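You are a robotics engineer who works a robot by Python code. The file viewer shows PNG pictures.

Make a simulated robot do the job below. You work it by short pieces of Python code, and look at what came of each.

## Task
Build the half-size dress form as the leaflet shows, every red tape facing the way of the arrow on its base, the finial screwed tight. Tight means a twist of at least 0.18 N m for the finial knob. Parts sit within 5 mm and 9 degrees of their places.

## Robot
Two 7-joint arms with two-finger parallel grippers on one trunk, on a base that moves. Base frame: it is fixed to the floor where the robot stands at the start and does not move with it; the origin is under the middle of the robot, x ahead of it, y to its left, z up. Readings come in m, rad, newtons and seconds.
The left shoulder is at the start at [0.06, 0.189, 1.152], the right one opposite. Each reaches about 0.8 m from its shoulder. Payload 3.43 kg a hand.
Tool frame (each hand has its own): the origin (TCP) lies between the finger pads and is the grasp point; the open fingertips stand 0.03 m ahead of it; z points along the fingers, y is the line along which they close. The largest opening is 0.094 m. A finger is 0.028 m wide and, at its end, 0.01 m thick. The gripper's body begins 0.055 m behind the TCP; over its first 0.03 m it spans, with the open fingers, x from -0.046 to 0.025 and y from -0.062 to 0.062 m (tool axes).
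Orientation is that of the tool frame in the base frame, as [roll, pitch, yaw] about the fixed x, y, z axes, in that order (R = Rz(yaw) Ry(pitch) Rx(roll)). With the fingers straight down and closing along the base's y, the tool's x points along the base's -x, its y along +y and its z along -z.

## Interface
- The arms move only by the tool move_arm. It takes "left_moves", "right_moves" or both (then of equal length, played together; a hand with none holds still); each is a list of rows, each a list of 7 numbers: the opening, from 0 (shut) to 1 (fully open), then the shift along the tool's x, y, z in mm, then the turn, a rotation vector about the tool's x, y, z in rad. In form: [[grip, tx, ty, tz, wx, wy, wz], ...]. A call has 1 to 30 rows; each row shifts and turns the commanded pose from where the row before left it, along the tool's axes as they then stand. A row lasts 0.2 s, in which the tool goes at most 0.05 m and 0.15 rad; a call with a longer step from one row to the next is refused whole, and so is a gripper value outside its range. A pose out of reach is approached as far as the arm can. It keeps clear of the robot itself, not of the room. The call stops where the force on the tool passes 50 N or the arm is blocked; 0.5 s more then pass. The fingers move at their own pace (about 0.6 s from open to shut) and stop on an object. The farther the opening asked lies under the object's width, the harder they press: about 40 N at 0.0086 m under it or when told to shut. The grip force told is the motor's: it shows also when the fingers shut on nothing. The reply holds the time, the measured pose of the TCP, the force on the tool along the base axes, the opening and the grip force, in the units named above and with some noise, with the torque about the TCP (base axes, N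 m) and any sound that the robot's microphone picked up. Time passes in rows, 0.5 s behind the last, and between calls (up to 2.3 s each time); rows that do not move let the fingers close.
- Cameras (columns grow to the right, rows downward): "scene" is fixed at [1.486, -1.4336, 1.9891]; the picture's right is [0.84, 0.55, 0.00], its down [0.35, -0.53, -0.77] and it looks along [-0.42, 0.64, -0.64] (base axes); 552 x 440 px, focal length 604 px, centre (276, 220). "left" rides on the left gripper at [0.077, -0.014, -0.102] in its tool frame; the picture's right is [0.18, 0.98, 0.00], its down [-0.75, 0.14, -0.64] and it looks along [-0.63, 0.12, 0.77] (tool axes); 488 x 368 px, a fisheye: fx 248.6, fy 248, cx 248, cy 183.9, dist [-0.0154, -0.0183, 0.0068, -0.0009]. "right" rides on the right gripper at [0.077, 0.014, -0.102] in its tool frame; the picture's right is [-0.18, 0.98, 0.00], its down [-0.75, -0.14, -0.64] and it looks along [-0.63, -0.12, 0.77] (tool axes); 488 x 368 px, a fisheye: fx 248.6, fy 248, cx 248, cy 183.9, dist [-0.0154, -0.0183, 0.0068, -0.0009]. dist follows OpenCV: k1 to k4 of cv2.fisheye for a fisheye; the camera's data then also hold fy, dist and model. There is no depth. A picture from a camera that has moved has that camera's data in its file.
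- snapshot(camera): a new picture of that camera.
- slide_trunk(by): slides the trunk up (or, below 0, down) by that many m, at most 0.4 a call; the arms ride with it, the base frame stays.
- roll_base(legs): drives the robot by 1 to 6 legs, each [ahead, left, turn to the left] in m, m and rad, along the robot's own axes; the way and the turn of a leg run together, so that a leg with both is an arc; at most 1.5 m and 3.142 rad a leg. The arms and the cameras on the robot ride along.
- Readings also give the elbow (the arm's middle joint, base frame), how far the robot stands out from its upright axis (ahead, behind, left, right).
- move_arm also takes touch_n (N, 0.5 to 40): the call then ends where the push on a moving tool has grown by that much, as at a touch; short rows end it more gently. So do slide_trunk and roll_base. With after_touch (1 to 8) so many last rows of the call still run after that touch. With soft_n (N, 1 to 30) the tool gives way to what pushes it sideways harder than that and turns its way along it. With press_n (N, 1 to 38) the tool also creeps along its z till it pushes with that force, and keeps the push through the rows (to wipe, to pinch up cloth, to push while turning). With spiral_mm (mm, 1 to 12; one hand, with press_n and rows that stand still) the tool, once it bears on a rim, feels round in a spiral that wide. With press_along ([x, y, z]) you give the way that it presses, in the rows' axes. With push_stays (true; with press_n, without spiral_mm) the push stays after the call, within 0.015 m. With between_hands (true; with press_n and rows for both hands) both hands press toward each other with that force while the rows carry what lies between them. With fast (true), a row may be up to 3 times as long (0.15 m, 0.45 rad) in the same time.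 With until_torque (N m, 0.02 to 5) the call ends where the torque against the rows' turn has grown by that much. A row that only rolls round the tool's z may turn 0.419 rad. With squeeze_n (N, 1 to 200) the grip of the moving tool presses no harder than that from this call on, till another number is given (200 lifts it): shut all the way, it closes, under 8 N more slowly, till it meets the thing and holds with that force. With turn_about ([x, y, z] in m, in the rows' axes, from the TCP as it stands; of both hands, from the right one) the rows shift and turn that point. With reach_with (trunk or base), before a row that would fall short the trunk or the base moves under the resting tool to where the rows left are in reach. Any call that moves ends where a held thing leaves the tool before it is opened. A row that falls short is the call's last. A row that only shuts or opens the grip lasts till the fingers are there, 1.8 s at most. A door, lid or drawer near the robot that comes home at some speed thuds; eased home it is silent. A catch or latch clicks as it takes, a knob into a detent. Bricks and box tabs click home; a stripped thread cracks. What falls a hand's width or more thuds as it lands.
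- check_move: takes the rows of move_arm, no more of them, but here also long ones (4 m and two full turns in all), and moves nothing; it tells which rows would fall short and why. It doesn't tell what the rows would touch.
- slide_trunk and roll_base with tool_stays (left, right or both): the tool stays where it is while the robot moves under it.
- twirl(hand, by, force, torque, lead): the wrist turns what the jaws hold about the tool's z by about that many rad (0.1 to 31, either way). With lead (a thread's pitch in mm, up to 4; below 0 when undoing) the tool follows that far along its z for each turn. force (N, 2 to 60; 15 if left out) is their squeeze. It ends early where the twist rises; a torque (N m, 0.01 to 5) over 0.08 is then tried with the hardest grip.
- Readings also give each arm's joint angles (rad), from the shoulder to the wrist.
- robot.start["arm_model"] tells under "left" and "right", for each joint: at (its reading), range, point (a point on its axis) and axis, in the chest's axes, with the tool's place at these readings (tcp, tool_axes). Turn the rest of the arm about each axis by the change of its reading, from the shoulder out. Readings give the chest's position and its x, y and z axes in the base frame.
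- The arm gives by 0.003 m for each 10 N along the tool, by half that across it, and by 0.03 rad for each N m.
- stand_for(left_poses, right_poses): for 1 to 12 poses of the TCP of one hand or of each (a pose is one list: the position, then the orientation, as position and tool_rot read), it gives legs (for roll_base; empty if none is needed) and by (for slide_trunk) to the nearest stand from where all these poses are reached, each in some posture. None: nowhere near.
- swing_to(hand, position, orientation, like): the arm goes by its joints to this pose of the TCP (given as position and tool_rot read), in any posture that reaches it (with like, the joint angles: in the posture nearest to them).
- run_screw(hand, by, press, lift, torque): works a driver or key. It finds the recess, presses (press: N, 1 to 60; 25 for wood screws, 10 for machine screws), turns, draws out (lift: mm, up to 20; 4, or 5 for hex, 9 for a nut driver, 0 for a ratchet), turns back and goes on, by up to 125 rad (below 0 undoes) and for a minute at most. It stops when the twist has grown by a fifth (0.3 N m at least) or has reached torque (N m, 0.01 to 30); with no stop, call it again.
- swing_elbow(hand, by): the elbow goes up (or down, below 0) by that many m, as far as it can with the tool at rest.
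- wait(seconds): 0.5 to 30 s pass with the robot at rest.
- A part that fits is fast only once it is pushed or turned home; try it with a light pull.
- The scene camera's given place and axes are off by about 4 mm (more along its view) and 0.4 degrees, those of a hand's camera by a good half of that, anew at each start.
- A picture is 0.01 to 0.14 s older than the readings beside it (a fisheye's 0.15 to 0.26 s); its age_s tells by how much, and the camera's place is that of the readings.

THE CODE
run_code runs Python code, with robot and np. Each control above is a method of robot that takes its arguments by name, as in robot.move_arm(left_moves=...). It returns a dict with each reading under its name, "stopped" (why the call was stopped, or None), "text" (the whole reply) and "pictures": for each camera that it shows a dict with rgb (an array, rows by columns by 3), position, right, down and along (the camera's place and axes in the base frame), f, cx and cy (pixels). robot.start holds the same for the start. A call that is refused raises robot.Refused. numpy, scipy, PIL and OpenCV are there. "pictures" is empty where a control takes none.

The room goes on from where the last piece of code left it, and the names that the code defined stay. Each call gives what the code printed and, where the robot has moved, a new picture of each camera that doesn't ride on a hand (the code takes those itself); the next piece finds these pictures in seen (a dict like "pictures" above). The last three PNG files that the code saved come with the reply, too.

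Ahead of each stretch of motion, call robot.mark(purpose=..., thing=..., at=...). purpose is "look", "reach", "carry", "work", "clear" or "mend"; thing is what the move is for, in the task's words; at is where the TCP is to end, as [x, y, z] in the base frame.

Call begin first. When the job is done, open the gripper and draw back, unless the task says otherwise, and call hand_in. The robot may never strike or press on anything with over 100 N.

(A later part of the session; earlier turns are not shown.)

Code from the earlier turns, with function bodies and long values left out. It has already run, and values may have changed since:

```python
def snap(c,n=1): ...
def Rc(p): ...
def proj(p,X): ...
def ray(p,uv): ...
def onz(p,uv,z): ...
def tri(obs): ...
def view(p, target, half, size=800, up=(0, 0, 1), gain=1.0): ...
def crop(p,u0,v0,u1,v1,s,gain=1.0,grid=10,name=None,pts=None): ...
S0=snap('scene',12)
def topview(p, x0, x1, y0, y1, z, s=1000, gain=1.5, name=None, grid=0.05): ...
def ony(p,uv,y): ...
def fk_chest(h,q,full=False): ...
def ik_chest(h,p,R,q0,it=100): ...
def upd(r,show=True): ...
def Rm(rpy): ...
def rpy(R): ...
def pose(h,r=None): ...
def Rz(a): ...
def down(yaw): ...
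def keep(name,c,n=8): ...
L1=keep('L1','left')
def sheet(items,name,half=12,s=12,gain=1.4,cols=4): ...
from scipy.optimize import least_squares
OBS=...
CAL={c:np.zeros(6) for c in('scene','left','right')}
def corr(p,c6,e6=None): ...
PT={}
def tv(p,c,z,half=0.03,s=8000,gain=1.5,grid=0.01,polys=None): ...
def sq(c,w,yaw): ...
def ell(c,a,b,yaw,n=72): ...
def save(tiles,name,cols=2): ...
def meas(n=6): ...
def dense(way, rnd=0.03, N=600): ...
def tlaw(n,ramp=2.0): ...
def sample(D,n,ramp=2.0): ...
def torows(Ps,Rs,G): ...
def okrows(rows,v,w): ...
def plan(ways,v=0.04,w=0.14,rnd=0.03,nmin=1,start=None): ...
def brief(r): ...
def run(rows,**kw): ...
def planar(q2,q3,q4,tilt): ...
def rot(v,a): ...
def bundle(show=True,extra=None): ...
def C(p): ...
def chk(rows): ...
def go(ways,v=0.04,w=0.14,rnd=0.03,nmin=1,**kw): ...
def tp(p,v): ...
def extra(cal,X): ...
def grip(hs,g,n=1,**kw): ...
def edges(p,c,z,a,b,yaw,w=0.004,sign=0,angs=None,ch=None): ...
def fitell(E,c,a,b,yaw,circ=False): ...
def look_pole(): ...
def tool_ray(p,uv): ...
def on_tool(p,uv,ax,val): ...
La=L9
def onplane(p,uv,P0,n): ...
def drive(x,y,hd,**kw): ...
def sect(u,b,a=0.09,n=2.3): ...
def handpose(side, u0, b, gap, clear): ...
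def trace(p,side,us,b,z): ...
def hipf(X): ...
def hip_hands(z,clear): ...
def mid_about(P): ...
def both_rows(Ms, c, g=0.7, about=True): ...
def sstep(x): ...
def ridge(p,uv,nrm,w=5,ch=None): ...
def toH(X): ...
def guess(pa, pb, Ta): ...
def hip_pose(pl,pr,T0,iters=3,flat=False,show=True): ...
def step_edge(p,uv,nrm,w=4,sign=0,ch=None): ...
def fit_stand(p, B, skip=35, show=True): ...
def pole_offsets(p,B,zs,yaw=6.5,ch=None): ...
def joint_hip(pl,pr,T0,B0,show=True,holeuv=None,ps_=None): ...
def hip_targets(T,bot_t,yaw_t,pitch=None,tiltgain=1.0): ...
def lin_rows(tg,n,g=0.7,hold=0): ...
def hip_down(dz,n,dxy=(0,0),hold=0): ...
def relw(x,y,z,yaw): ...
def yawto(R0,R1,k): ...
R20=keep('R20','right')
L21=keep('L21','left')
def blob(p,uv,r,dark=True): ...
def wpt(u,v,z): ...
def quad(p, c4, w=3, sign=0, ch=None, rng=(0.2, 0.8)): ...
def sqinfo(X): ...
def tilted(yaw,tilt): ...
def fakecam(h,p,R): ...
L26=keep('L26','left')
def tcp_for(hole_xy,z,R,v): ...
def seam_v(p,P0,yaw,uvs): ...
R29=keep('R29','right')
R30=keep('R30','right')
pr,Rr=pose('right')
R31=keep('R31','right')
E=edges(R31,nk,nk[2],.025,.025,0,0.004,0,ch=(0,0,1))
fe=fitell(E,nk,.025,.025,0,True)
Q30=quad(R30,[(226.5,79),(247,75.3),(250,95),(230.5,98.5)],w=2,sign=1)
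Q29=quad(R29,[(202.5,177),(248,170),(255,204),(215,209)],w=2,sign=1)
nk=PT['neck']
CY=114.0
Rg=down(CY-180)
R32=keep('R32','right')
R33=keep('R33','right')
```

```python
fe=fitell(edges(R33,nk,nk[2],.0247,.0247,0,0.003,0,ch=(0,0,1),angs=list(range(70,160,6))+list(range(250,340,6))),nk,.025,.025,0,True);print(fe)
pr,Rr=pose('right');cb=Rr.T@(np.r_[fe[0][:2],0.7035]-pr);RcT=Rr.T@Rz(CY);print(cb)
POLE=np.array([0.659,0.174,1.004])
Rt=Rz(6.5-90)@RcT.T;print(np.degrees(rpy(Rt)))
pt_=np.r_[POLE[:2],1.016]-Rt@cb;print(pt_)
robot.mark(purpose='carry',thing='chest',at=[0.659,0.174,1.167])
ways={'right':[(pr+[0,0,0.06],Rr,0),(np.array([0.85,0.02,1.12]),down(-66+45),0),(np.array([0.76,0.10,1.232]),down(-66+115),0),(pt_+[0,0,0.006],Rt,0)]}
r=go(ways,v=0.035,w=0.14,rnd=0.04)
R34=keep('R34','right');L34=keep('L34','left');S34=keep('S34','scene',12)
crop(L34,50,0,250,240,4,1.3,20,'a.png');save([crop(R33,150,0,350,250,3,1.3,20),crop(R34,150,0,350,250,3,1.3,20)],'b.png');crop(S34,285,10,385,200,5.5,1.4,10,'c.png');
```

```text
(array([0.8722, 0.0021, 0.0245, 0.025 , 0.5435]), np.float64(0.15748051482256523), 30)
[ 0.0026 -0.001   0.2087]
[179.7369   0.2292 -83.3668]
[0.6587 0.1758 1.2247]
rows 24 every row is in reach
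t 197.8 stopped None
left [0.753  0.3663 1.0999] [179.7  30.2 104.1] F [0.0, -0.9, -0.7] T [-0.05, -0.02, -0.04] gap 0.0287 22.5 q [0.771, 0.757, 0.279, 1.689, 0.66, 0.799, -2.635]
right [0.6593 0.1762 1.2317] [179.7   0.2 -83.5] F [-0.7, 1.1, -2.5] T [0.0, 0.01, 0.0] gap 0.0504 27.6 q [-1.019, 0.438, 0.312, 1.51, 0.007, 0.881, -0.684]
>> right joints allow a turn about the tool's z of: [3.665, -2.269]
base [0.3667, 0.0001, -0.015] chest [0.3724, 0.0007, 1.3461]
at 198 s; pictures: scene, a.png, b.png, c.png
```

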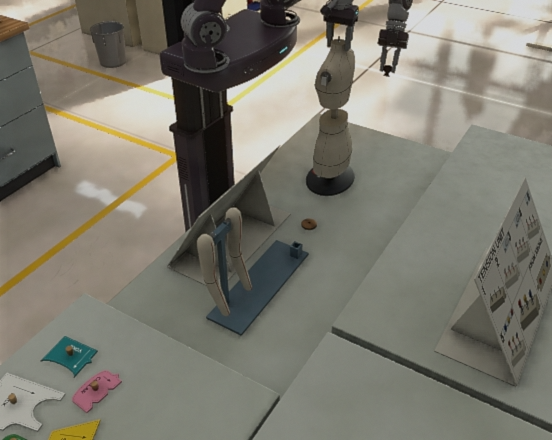

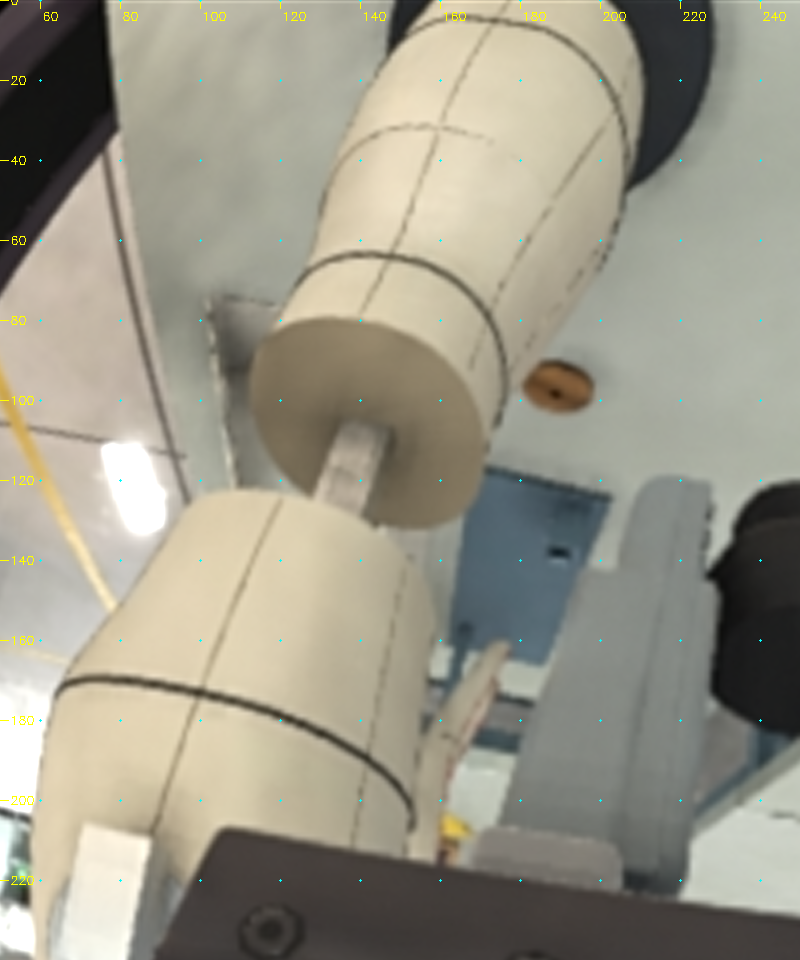

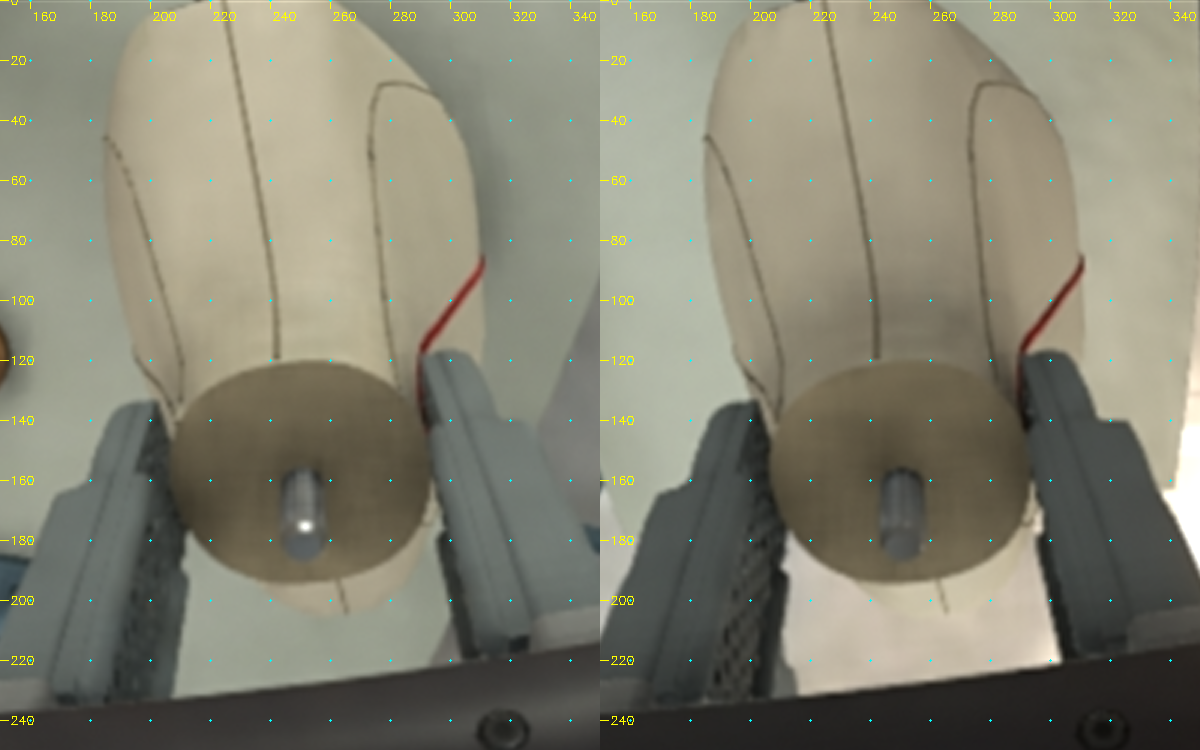

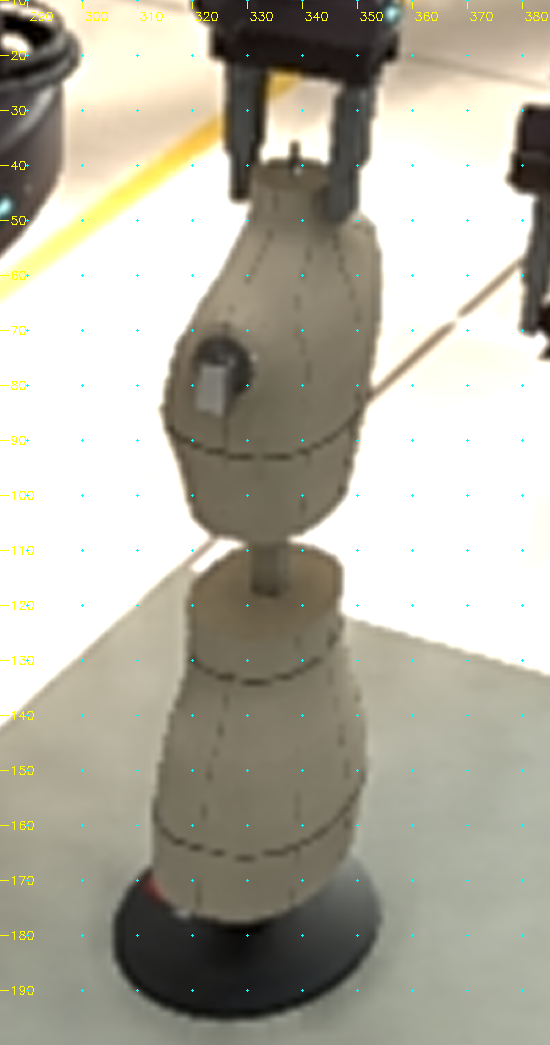

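```python
pr,Rr=pose('right');cbw=pr+Rr@cb;print('chest bottom',cbw)
ZW=0.958
for nm,p,an in(('left',L34,range(50,131,5)),('scene',S34,range(-150,31,6))):
    E1=edges(p,POLE,ZW,.0445,.0645,6.5,0.005,0,ch=(0.7,0,-1) if nm=='scene' else None,angs=an)
    E2=edges(p,POLE,cbw[2],.0445,.0645,6.5,0.005,0,angs=an)
    f=lambda E:np.round((np.hypot(*(((E[:,:2]-POLE[:2])@Rz(6.5)[:2,:2])/[.0445,.0645]).T)-1)*55,1)
    print(nm,f(E1),f(E2))
save([tv(L34,POLE,ZW,0.08,3600,1.2,0.02,polys=[ell(POLE,.0445,.0645,6.5),sq(POLE,.018,6.5),[POLE[:2],POLE[:2]+Rz(6.5)[:2,1]*.08]]),tv(L34,POLE,cbw[2],0.08,3600,1.2,0.02,polys=[ell(POLE,.0445,.0645,6.5),[POLE[:2],POLE[:2]+Rz(6.5)[:2,1]*.08]]),
      tv(S34,POLE,ZW,0.08,3600,1.6,0.02,polys=[ell(POLE,.0445,.0645,6.5),sq(POLE,.018,6.5)]),tv(S34,POLE,cbw[2],0.08,3600,1.6,0.02,polys=[ell(POLE,.0445,.0645,6.5)])],'a.png')
print(proj(C(S34),[[*POLE[:2],z] for z in(0.96,0.98,1.24)]),proj(C(S34),pr+Rr@(cb-[0,0,0.217])),blob(S34,(338.5,37.5),2))
```

```text
chest bottom [0.6596 0.1742 1.023 ]
left [ 2.3  2.1  2.1  1.3  0.6  0.6  0.1 -0.7 -0.5 -1.  -0.1 -0.3  0.   0.6  1.   0.9  1. ] [3.4 2.  4.2 3.5 3.4 3.1 3.1 1.9 2.2 1.2 1.7 1.2 1.6 2.7 2.3 4.4 3. ]
scene [ 2.6  3.1  3.8  4.5  4.4  4.4 -0.6 -0.4  1.1 -2.  -1.   0.5  0.2 -0.  -0.2 -2.4 -4.1  0.5 -2.8  4.8  1.  -1.  -1.1 -0.9  5.4  4.5  1.2  0.6 -0.6 -1.3 -1.6] [ 5.1  3.1  3.3  3.1  1.9  1.3  1.4  2.7 -2.6  0.1 -1.8 -1.5 -1.3 -1.7 -0.6 -0.2 -0.5 -2.3 -3.1 -1.8 -4.6 -3.8 -5.  -5.3 -5.4 -5.4 -5.4 -4.7 -4.4 -3.4 -3.2]
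[[333.7204 116.5868]
 [334.0655 111.3529]
 [338.9791  36.827 ]] [339.4036  36.9821] (338.5, 37.68)
at 198 s; pictures: a.png
```

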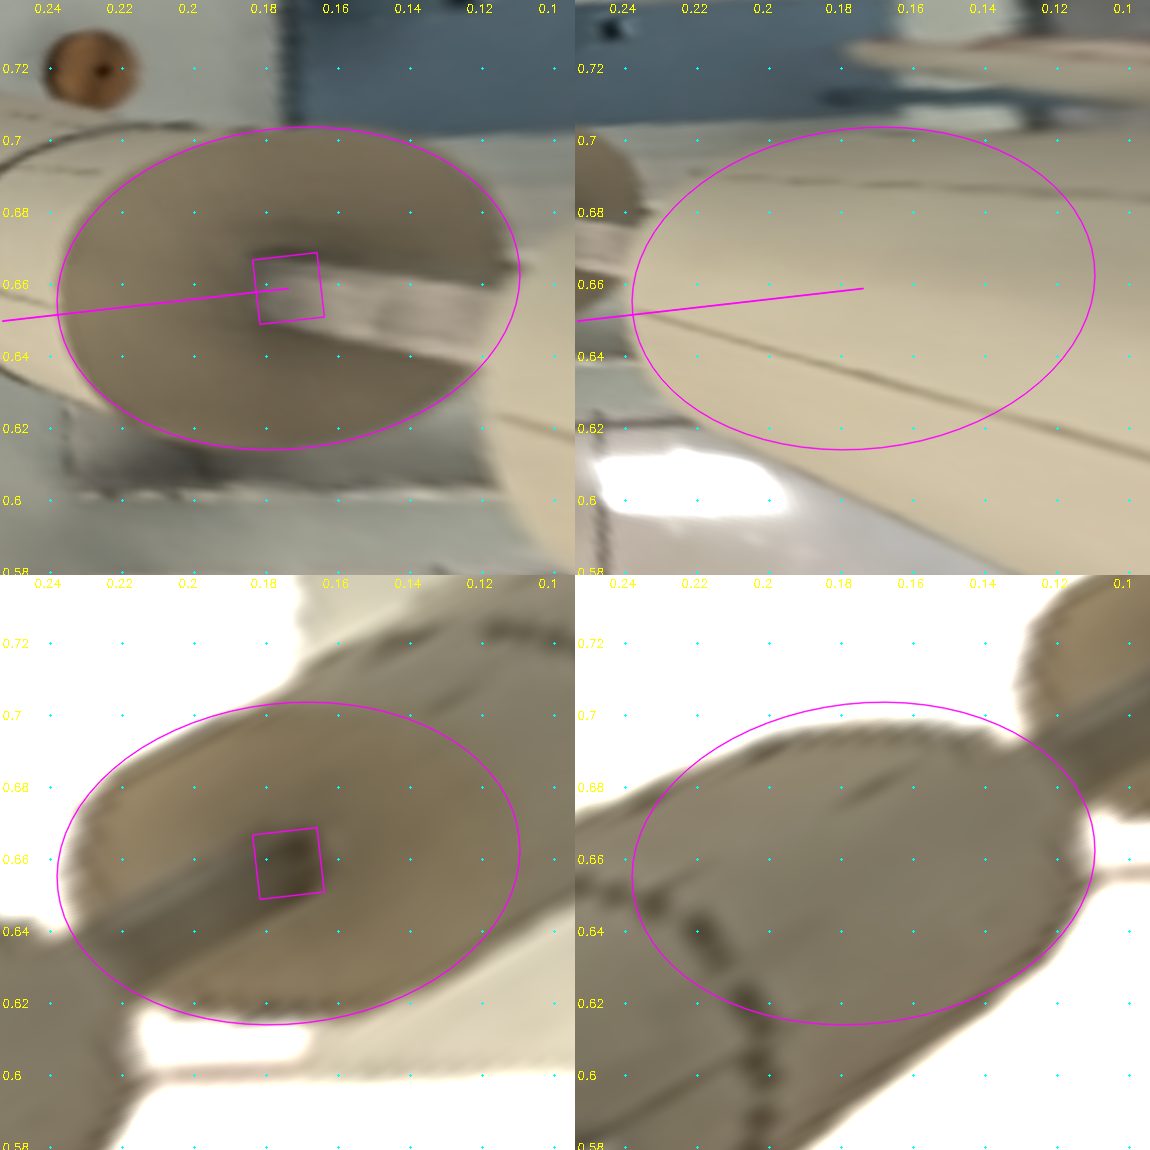

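```python
q=pr+[-0.0003,-0.0009,0]
r=go({'right':[(q+[0,0,-0.008],Rr,0),(np.r_[q[:2],1.158],Rr,0)]},v=0.007,rnd=0.003,touch_n=3)
R35=keep('R35','right');L35=keep('L35','left');S35=keep('S35','scene',12)
crop(L35,50,0,250,240,4,1.3,20,'a.png');crop(S35,285,10,385,200,5.5,1.4,10,'c.png');
```

```text
rows 13 every row is in reach
t 201.3 stopped stopped in row 12 (right hand): the force on the tool changed by as much as was asked; the commanded pose now lies on the row's line, as far along as the tool got
left [0.7535 0.3665 1.0997] [179.7  30.2 104.1] F [0.2, -0.1, -0.5] T [-0.02, 0.02, -0.02] gap 0.0287 22.6 q [0.771, 0.757, 0.279, 1.689, 0.66, 0.799, -2.637]
right [0.6608 0.1755 1.1688] [179.9   0.2 -83.6] F [0.8, 1.1, -2.9] T [0.04, -0.06, -0.03] gap 0.0504 26.9 q [-1.019, 0.524, 0.384, 1.51, 0.005, 0.719, -0.682]
>> right joints allow a turn about the tool's z of: [3.665, -2.269]
>> stopped in row 12 (right hand): the force on the tool changed by as much as was asked; the commanded pose now lies on the row's line, as far along as the tool got
base [0.3667, 0.0001, -0.015] chest [0.3706, 0.0008, 1.3464]
at 201 s; pictures: scene, a.png, c.png
```

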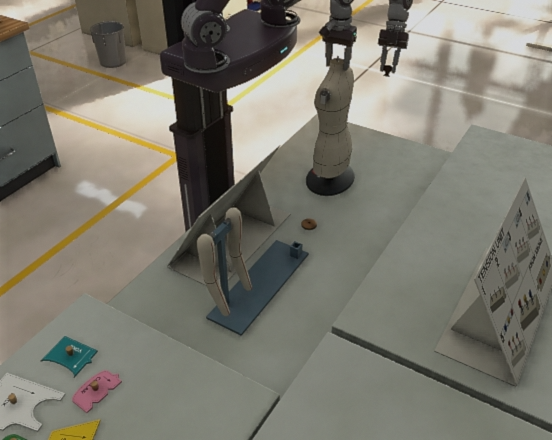

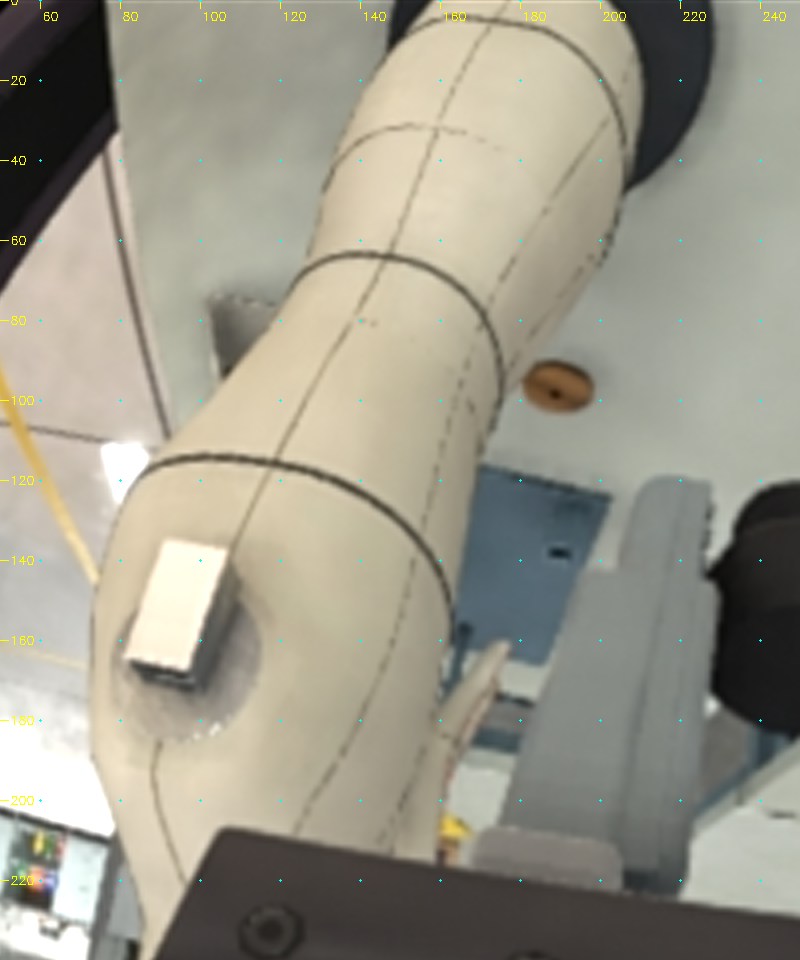

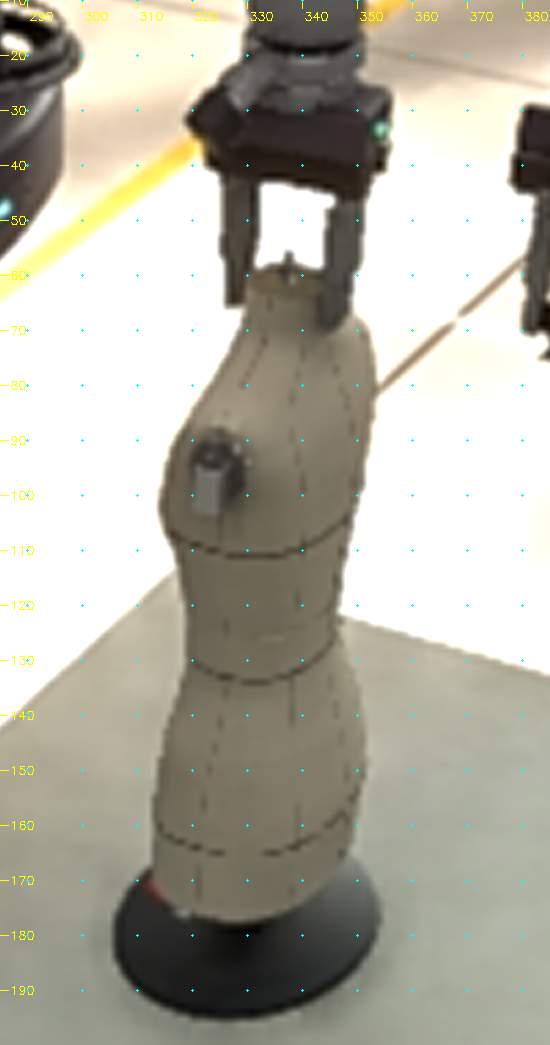

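```python
robot.mark(purpose='clear',thing='chest',at=[0.66,0.175,1.225])
r=grip('right',0.8)
assert r['right_finger_gap']>0.07
R36=keep('R36','right')
pr,Rr=pose('right')
r=go({'right':[(pr+[0,0,0.058],down(96.5),0.8)]},v=0.03)
R37=keep('R37','right');S37=keep('S37','scene',12)
save([crop(R36,150,0,350,250,3,1.3,20),crop(R37,150,0,350,250,3,1.3,20)],'a.png')
cp_=PT['cap']
save([view(p,(cp_[0],cp_[1],0.708),0.035,400,gain=1.4) for p in (La,L26,R31,R30,S0,L21)],'b.png',3)
for p in (R31,R30,L1,R20):
    print([fitell(edges(p,cp_,z,.025,.025,0,0.004,1),cp_,.025,.025,0,True)[0][:3] for z in(0.705,0.708)])
```

```text
t 201.9 stopped None
left [0.753  0.3663 1.0999] [179.7  30.2 104.1] F [0.0, -0.7, 0.3] T [0.0, 0.03, 0.01] gap 0.0287 22.7 q [0.771, 0.759, 0.279, 1.689, 0.66, 0.799, -2.635]
right [0.658  0.1756 1.1689] [179.9   0.2 -83.6] F [0.4, -0.4, 0.4] T [-0.01, 0.0, 0.0] gap 0.0755 0.0 q [-1.021, 0.525, 0.384, 1.508, 0.005, 0.723, -0.682]
>> right joints allow a turn about the tool's z of: [3.665, -2.269]
base [0.3667, 0.0001, -0.015] chest [0.3699, 0.0003, 1.3475]
rows 4 every row is in reach
t 203.1 stopped None
left [0.7529 0.3662 1.1   ] [179.7  30.2 104.1] F [-0.8, -0.6, -0.4] T [0.0, -0.02, 0.0] gap 0.0287 22.8 q [0.771, 0.759, 0.279, 1.689, 0.66, 0.799, -2.635]
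right [0.6588 0.1759 1.2264] [179.7   0.2 -83.1] F [-0.2, -0.3, -0.2] T [0.01, -0.02, -0.01] gap 0.0755 0.2 q [-1.021, 0.443, 0.323, 1.508, 0.005, 0.866, -0.689]
>> right joints allow a turn about the tool's z of: [3.665, -2.269]
base [0.3667, 0.0001, -0.015] chest [0.3697, 0.0001, 1.3474]
[array([ 0.73  , -0.0942,  0.0275]), array([ 0.7309, -0.0928,  0.0272])]
[array([ 0.73  , -0.0942,  0.0274]), array([ 0.7296, -0.0924,  0.0275])]
[array([ 0.7301, -0.0932,  0.0263]), array([ 0.7298, -0.0931,  0.0262])]
[array([ 0.7294, -0.0933,  0.0268]), array([ 0.7294, -0.0926,  0.0266])]
at 203 s; pictures: scene, a.png, b.png
```

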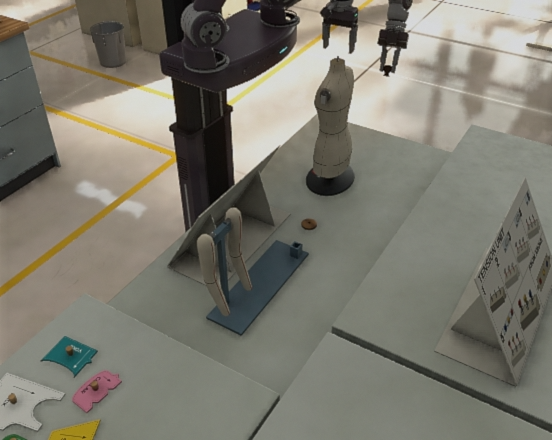

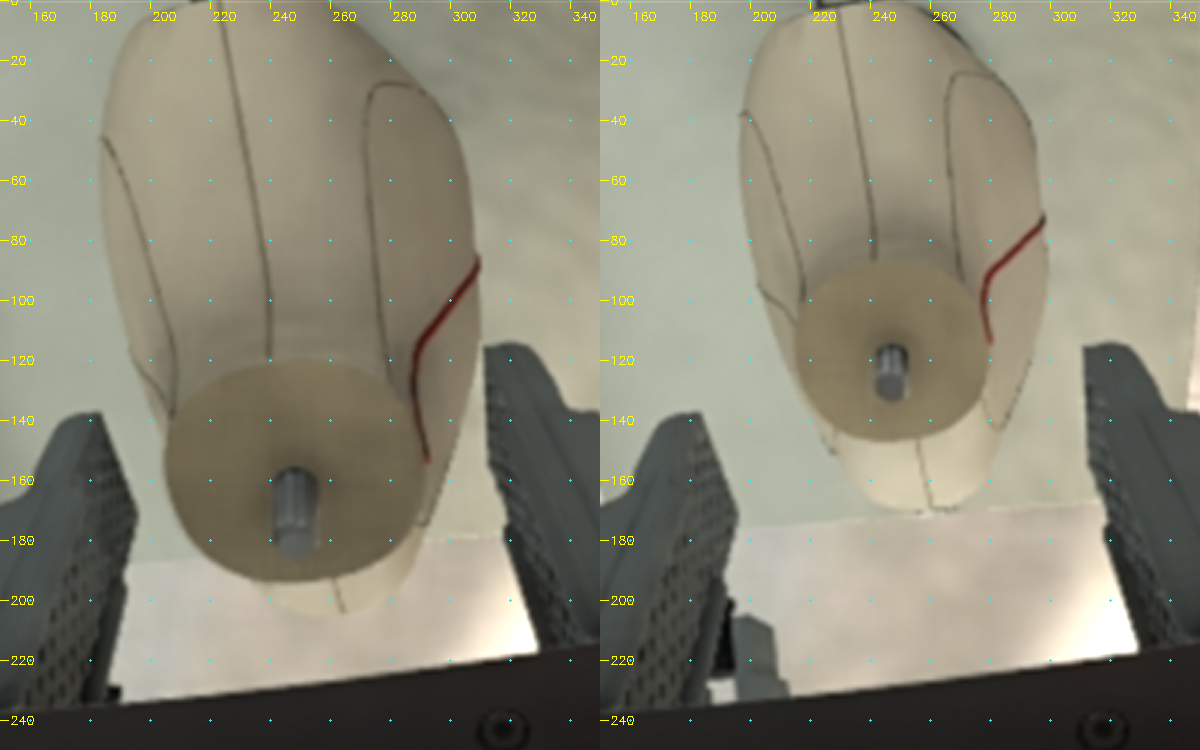

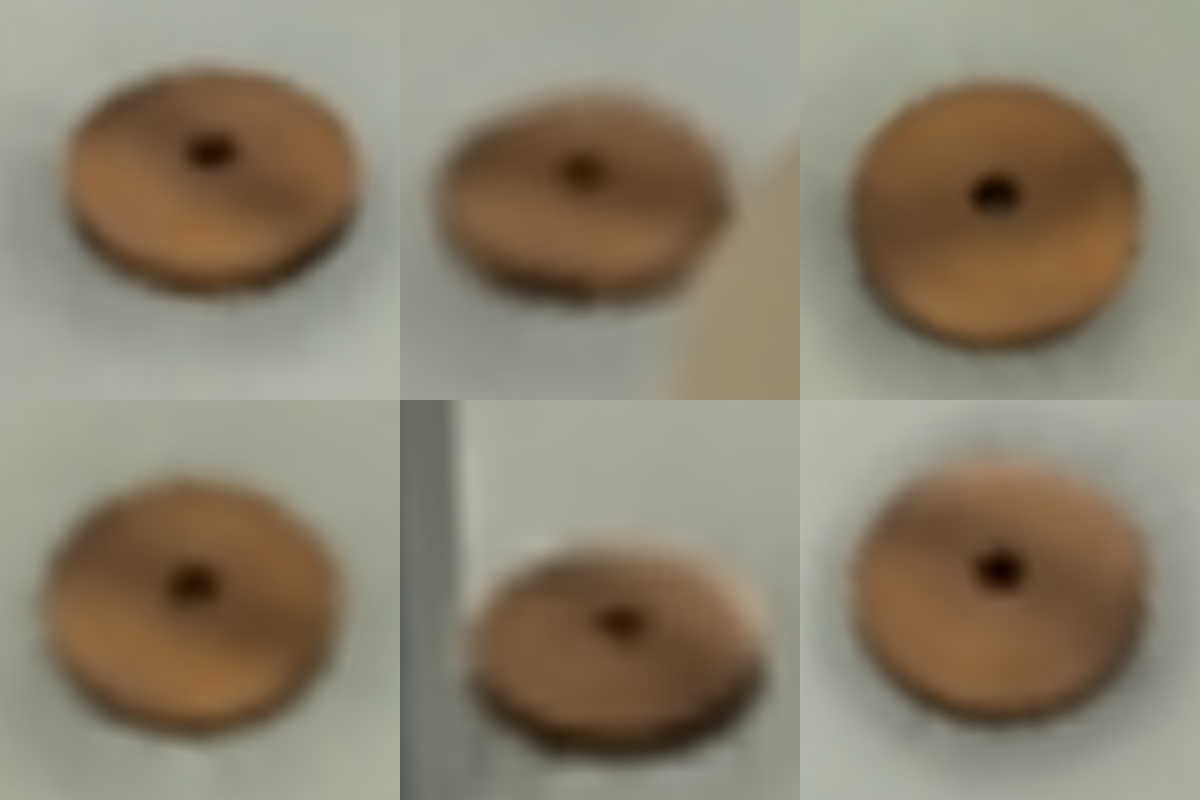

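```python
robot.mark(purpose='reach',thing='neck cap',at=[0.73,-0.093,0.735])
Rg=down(96.5)
r=go({'right':[(np.array([0.71,-0.05,1.21]),Rg,0.8),(np.r_[cp_[:2],1.0],Rg,0.8),(np.r_[cp_[:2],0.765],Rg,0.8)]},v=0.047,rnd=0.06)
R38=keep('R38','right')
crop(R38,170,60,330,200,6,1.4,10,'a.png');
for z in(0.705,0.709): print(fitell(edges(R38,cp_,z,.026,.026,0,0.004,0,ch=(-0.5,0,1),angs=range(20,170,5)),cp_,.026,.026,0,True),fitell(edges(R38,cp_,z,.026,.026,0,0.004,0,ch=(-0.5,0,1),angs=range(200,350,5)),cp_,.026,.026,0,True))
```

```text
rows 17 every row is in reach
t 207.0 stopped None
left [0.7528 0.3663 1.1   ] [179.7  30.2 104.1] F [-0.1, 0.8, 0.0] T [-0.01, -0.02, 0.0] gap 0.0287 23.5 q [0.775, 0.822, 0.154, 1.768, 0.668, 0.789, -2.651]
right [ 0.7305 -0.0955  0.7659] [-179.8    0.1  -83.5] F [0.3, 0.3, 0.6] T [0.03, 0.0, 0.02] gap 0.0755 0.1 q [-0.319, 1.443, 0.833, 0.766, 0.012, 0.096, -1.388]
>> right joints allow a turn about the tool's z of: [6.283, -4.363]
base [0.3666, 0.0001, -0.015] chest [0.3719, -0.0014, 1.3452]
(array([ 0.7316, -0.0907,  0.0266,  0.026 ,  0.8524]), np.float64(0.09234998899091629), 30) (array([ 0.7315, -0.0936,  0.0256,  0.026 ,  0.0122]), np.float64(0.0778200713591698), 30)
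(array([ 0.7315, -0.0926,  0.026 ,  0.026 , -0.9729]), np.float64(0.07579900000810333), 30) (array([ 0.7314, -0.0954,  0.0251,  0.026 , -0.6549]), np.float64(0.07074944068564533), 30)
at 207 s; pictures: scene, a.png
```

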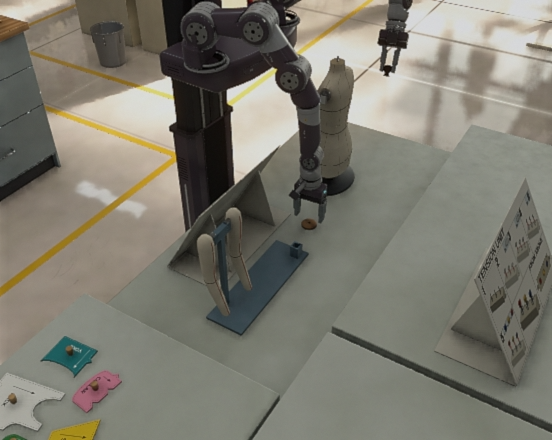

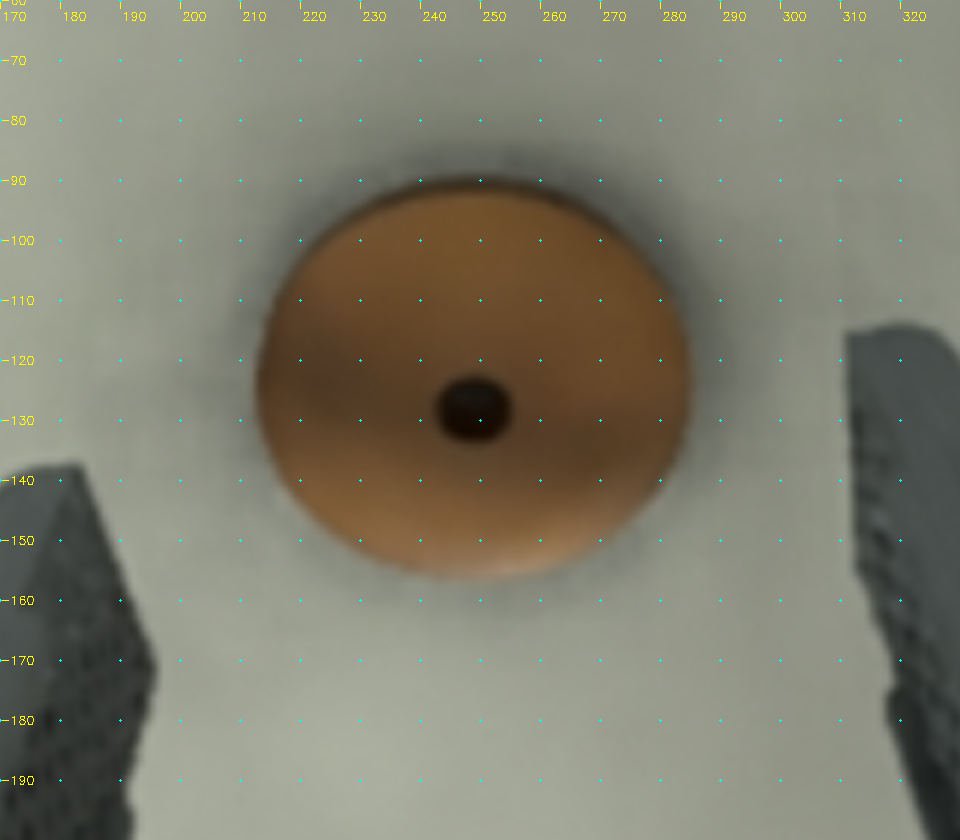

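```python
print(onz(C(R38),blob(R38,(249,128.3),10),0.713))
rows=plan({'right':[(np.array([0.7314,-0.093,0.745]),Rg,0.8),(np.array([0.7314,-0.093,0.729]),Rg,0.8)]},v=0.005,rnd=0.003)
rows['right_moves'].append([0.8,0,0,-0.6,0,0,0])
r=run(rows,touch_n=2.5,after_touch=1)
```

```text
[ 0.7315 -0.093   0.713 ]
t 209.6 stopped stopped in row 11 (right hand): the force on the tool changed by as much as was asked; the commanded pose now lies on the row's line, as far along as the tool got
left [0.7534 0.3663 1.0998] [179.7  30.2 104.1] F [-0.1, -0.3, -0.5] T [-0.03, 0.02, 0.0] gap 0.0287 23.0 q [0.773, 0.822, 0.154, 1.766, 0.667, 0.789, -2.651]
right [ 0.7316 -0.0919  0.7302] [-179.9    0.1  -83.5] F [0.3, -0.4, -0.5] T [0.03, -0.03, 0.02] gap 0.0755 0.0 q [-0.333, 1.635, 0.723, 0.639, 0.002, 0.141, -1.367]
>> right joints allow a turn about the tool's z of: [4.363, -1.571]
>> stopped in row 11 (right hand): the force on the tool changed by as much as was asked; the commanded pose now lies on the row's line, as far along as the tool got
base [0.3667, 0.0001, -0.015] chest [0.3724, -0.0014, 1.3451]
at 210 s; pictures: scene
```

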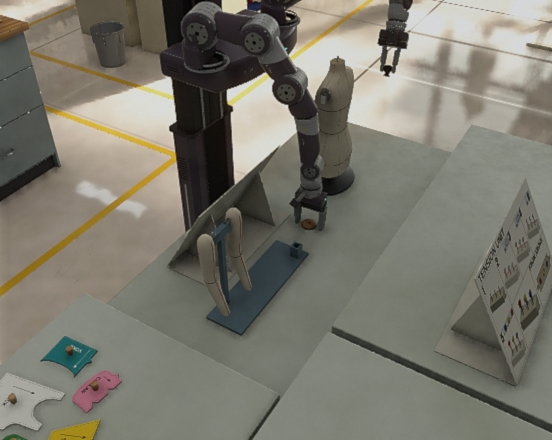

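```python
R39=keep('R39','right')
r=grip('right',0.0,1,squeeze_n=20)
R40=keep('R40','right')
save([crop(R39,170,80,330,200,3.7,1.4,20),crop(R40,170,80,330,200,3.7,1.4,20)],'a.png')
h39=blob(R39,(250,147),12);h40=blob(R40,(250,147),12);print(h39,h40)
```

```text
t 211.6 stopped None
left [0.7529 0.3662 1.1   ] [179.7  30.2 104.1] F [0.5, -0.2, -0.3] T [-0.03, 0.02, -0.01] gap 0.0287 23.8 q [0.773, 0.822, 0.154, 1.768, 0.668, 0.789, -2.651]
right [ 0.7316 -0.0921  0.7305] [-179.9   -0.1  -83.7] F [-0.3, -1.2, 1.6] T [-0.06, 0.05, -0.02] gap 0.049 20.0 q [-0.333, 1.635, 0.723, 0.641, -0.012, 0.141, -1.351]
>> right joints allow a turn about the tool's z of: [4.363, -1.571]
base [0.3667, 0.0001, -0.015] chest [0.3719, -0.0015, 1.3452]
(249.55, 150.92) (248.96, 151.3)
at 212 s; pictures: scene, a.png
```

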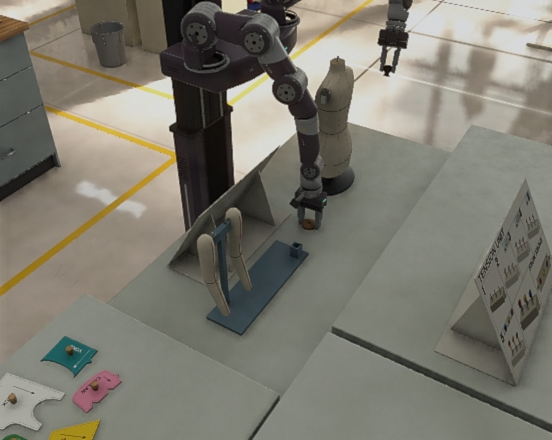

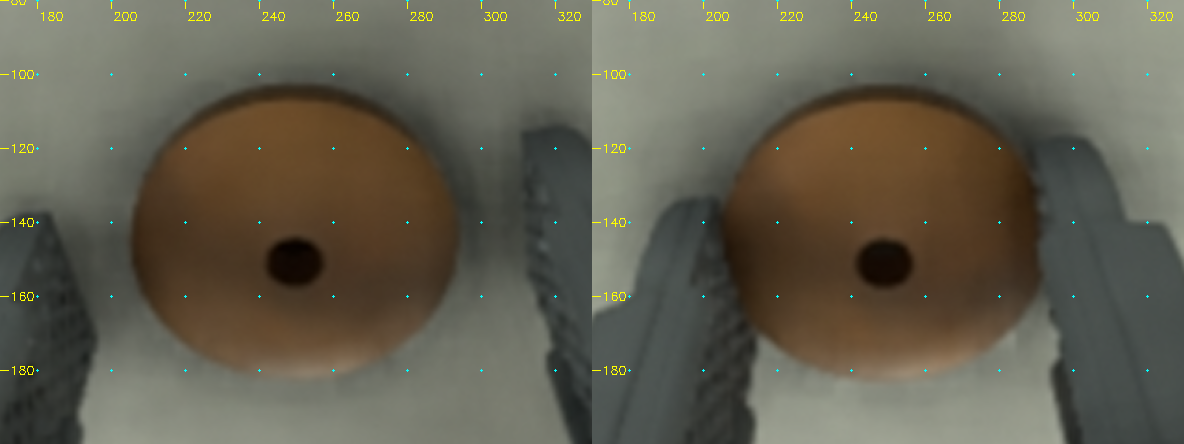

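```python
sheet([(R36,(248,181),1.8),(R37,(246.8,129),1.8),(R32,(250,182),1.8),(R31,(250.5,130.3),1.8)],'b.png',half=16,s=9)
N2=np.array([0.659,0.174,1.160])
for z in(1.158,1.161):
    print(z,[fitell(edges(p,N2,z,.0247,.0247,0,0.004,0,ch=(0,0,1)),N2,.025,.025,0,True)[0][:3] for p in(R36,R37)])
print(tri([(C(R36),(247.9,181.0)),(C(R37),(246.8,129.0)),(C(S37),(337.3,57))]))
hc_=on_tool(R40,h40,2,0.0175);print(hc_)
```

```text
1.158 [array([0.6584, 0.1755, 0.0251]), array([0.6595, 0.177 , 0.0255])]
1.161 [array([0.6583, 0.1734, 0.0245]), array([0.6597, 0.176 , 0.0252])]
(array([0.6588, 0.1767, 1.1738]), [array([ 1.1, -0.6]), array([ 1.7, -1.8]), array([ 0.7, -0.3])])
[ 0.0009 -0.0002  0.0175]
at 212 s; pictures: b.png
```

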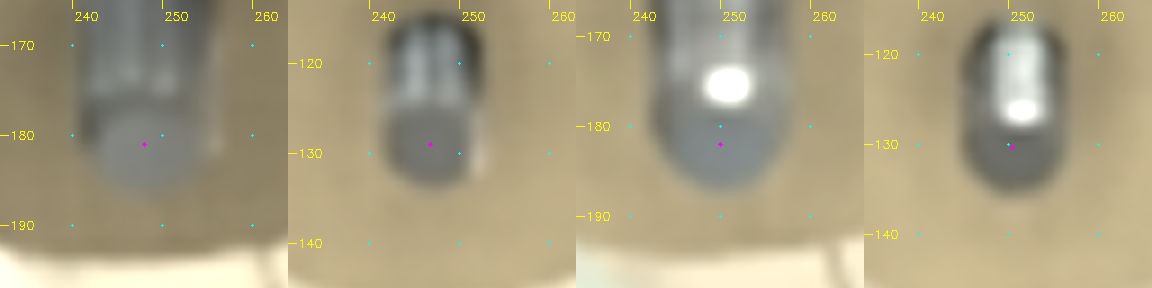

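```python
robot.mark(purpose='carry',thing='neck cap',at=[0.659,0.175,1.188])
pr,Rr=pose('right');tgt=tcp_for([0.659,0.1747],1.211,Rg,hc_)
r=go({'right':[(np.r_[pr[:2],1.0],Rg,0),(np.array([0.71,-0.05,1.235]),Rg,0),(tgt+[0,-0.01,0.028],Rg,0),(tgt,Rg,0)]},v=0.045,rnd=0.03)
R41=keep('R41','right');S41=keep('S41','scene',12)
crop(R41,170,60,330,200,6,1.4,10,'a.png');crop(S41,315,30,365,80,14,1.4,10,'b.png');
h41=blob(R41,(249,151),12);print(h40,h41)
```

```text
rows 19 every row is in reach
t 215.9 stopped None
left [0.7529 0.3659 1.1002] [179.7  30.2 104.1] F [0.4, -0.7, -0.4] T [-0.01, -0.01, -0.02] gap 0.0287 22.4 q [0.771, 0.82, 0.154, 1.768, 0.668, 0.787, -2.649]
right [0.6578 0.1754 1.211 ] [179.9   0.2 -83.2] F [-0.5, -0.6, 0.2] T [0.03, 0.0, 0.0] gap 0.0487 19.5 q [-1.021, 0.351, 0.562, 1.36, 0.005, 0.866, -0.686]
>> right joints allow a turn about the tool's z of: [3.665, -2.269]
base [0.3667, 0.0001, -0.015] chest [0.371, -0.0007, 1.3458]
(248.96, 151.3) (248.8, 152.57)
at 216 s; pictures: scene, a.png, b.png
```

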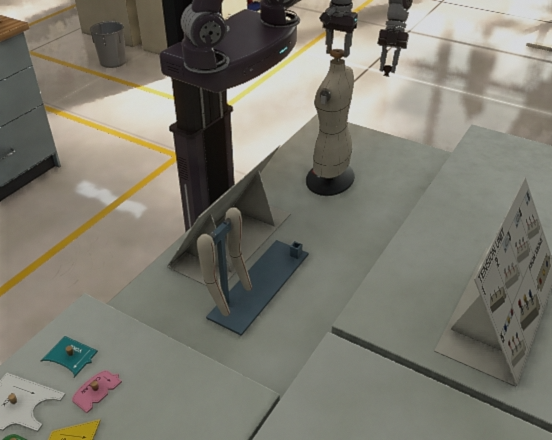

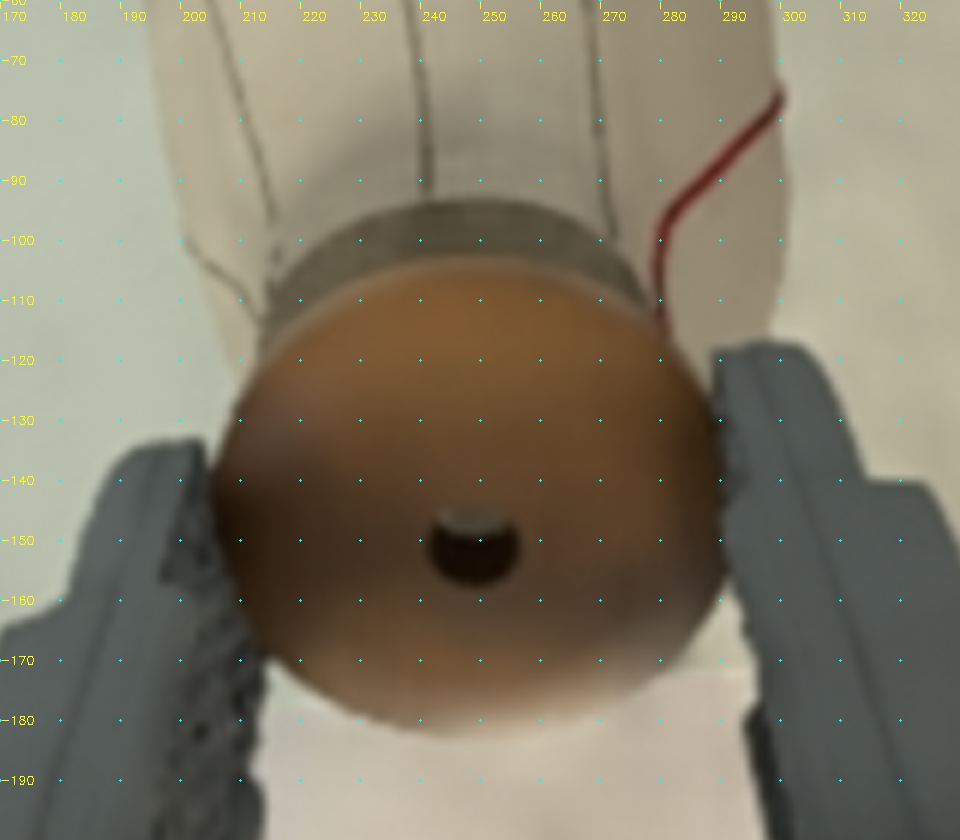

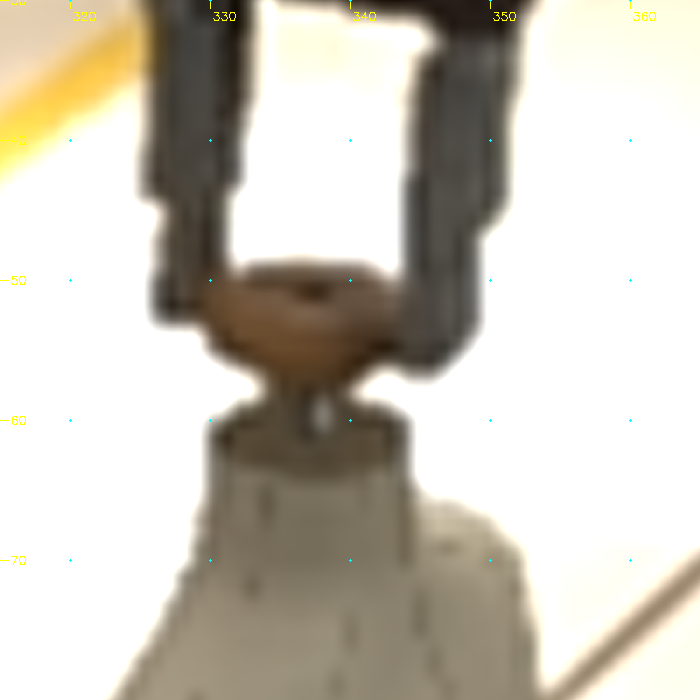

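```python
def fitc(E,c,r):
    s=least_squares(lambda x:(np.hypot(*(E[:,:2]-x).T)-r)*1000,c[:2],loss='cauchy',f_scale=0.3,x_scale=0.001);return s.x,np.median(np.abs(s.fun))
for z in(1.159,1.161):
    E=edges(R41,N2,z,.0247,.0247,0,0.003,1,angs=range(215,345,4));print(z,fitc(E,N2,.0247),fitell(E,N2,.025,.025,0,True)[0][:3])
pr,Rr=pose('right');print('hole',pr+Rr@hc_,'hole bottom',pr+Rr@(hc_+[0,0,0.0095]))
```

```text
1.159 (array([0.6588, 0.1744]), np.float64(0.2114186522832219)) [0.6588 0.1751 0.0253]
1.161 (array([0.6587, 0.1738]), np.float64(0.2143272589358626)) [0.6587 0.1737 0.0247]
hole [0.658  0.1746 1.1935] hole bottom [0.658  0.1746 1.184 ]
at 216 s; pictures: none, as the robot has not moved
```

```python
q=pr+[0.0007,-0.0006,0]
r=go({'right':[(q+[0,0,-0.003],Rr,0),(np.r_[q[:2],1.182],Rr,0)]},v=0.004,rnd=0.001,touch_n=2.5)
R42=keep('R42','right');S42=keep('S42','scene',12)
crop(R42,170,60,330,200,6,1.4,10,'a.png');crop(S42,315,30,365,80,14,1.4,10,'b.png');
```

```text
rows 10 every row is in reach
t 218.1 stopped stopped in row 9 (right hand): the force on the tool changed by as much as was asked; the commanded pose now lies on the row's line, as far along as the tool got
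left [0.7532 0.3664 1.0998] [179.7  30.2 104.1] F [-0.8, 0.4, 0.0] T [0.0, 0.03, 0.01] gap 0.0287 23.0 q [0.771, 0.822, 0.154, 1.768, 0.668, 0.787, -2.649]
right [0.6585 0.1755 1.1887] [179.7   0.2 -83.2] F [-0.3, -1.3, -0.5] T [-0.02, 0.01, 0.0] gap 0.0487 19.9 q [-1.021, 0.386, 0.583, 1.354, 0.005, 0.815, -0.688]
>> right joints allow a turn about the tool's z of: [3.665, -2.269]
>> stopped in row 9 (right hand): the force on the tool changed by as much as was asked; the commanded pose now lies on the row's line, as far along as the tool got
base [0.3667, 0.0001, -0.015] chest [0.3713, -0.0002, 1.3457]
at 218 s; pictures: scene, a.png, b.png
```

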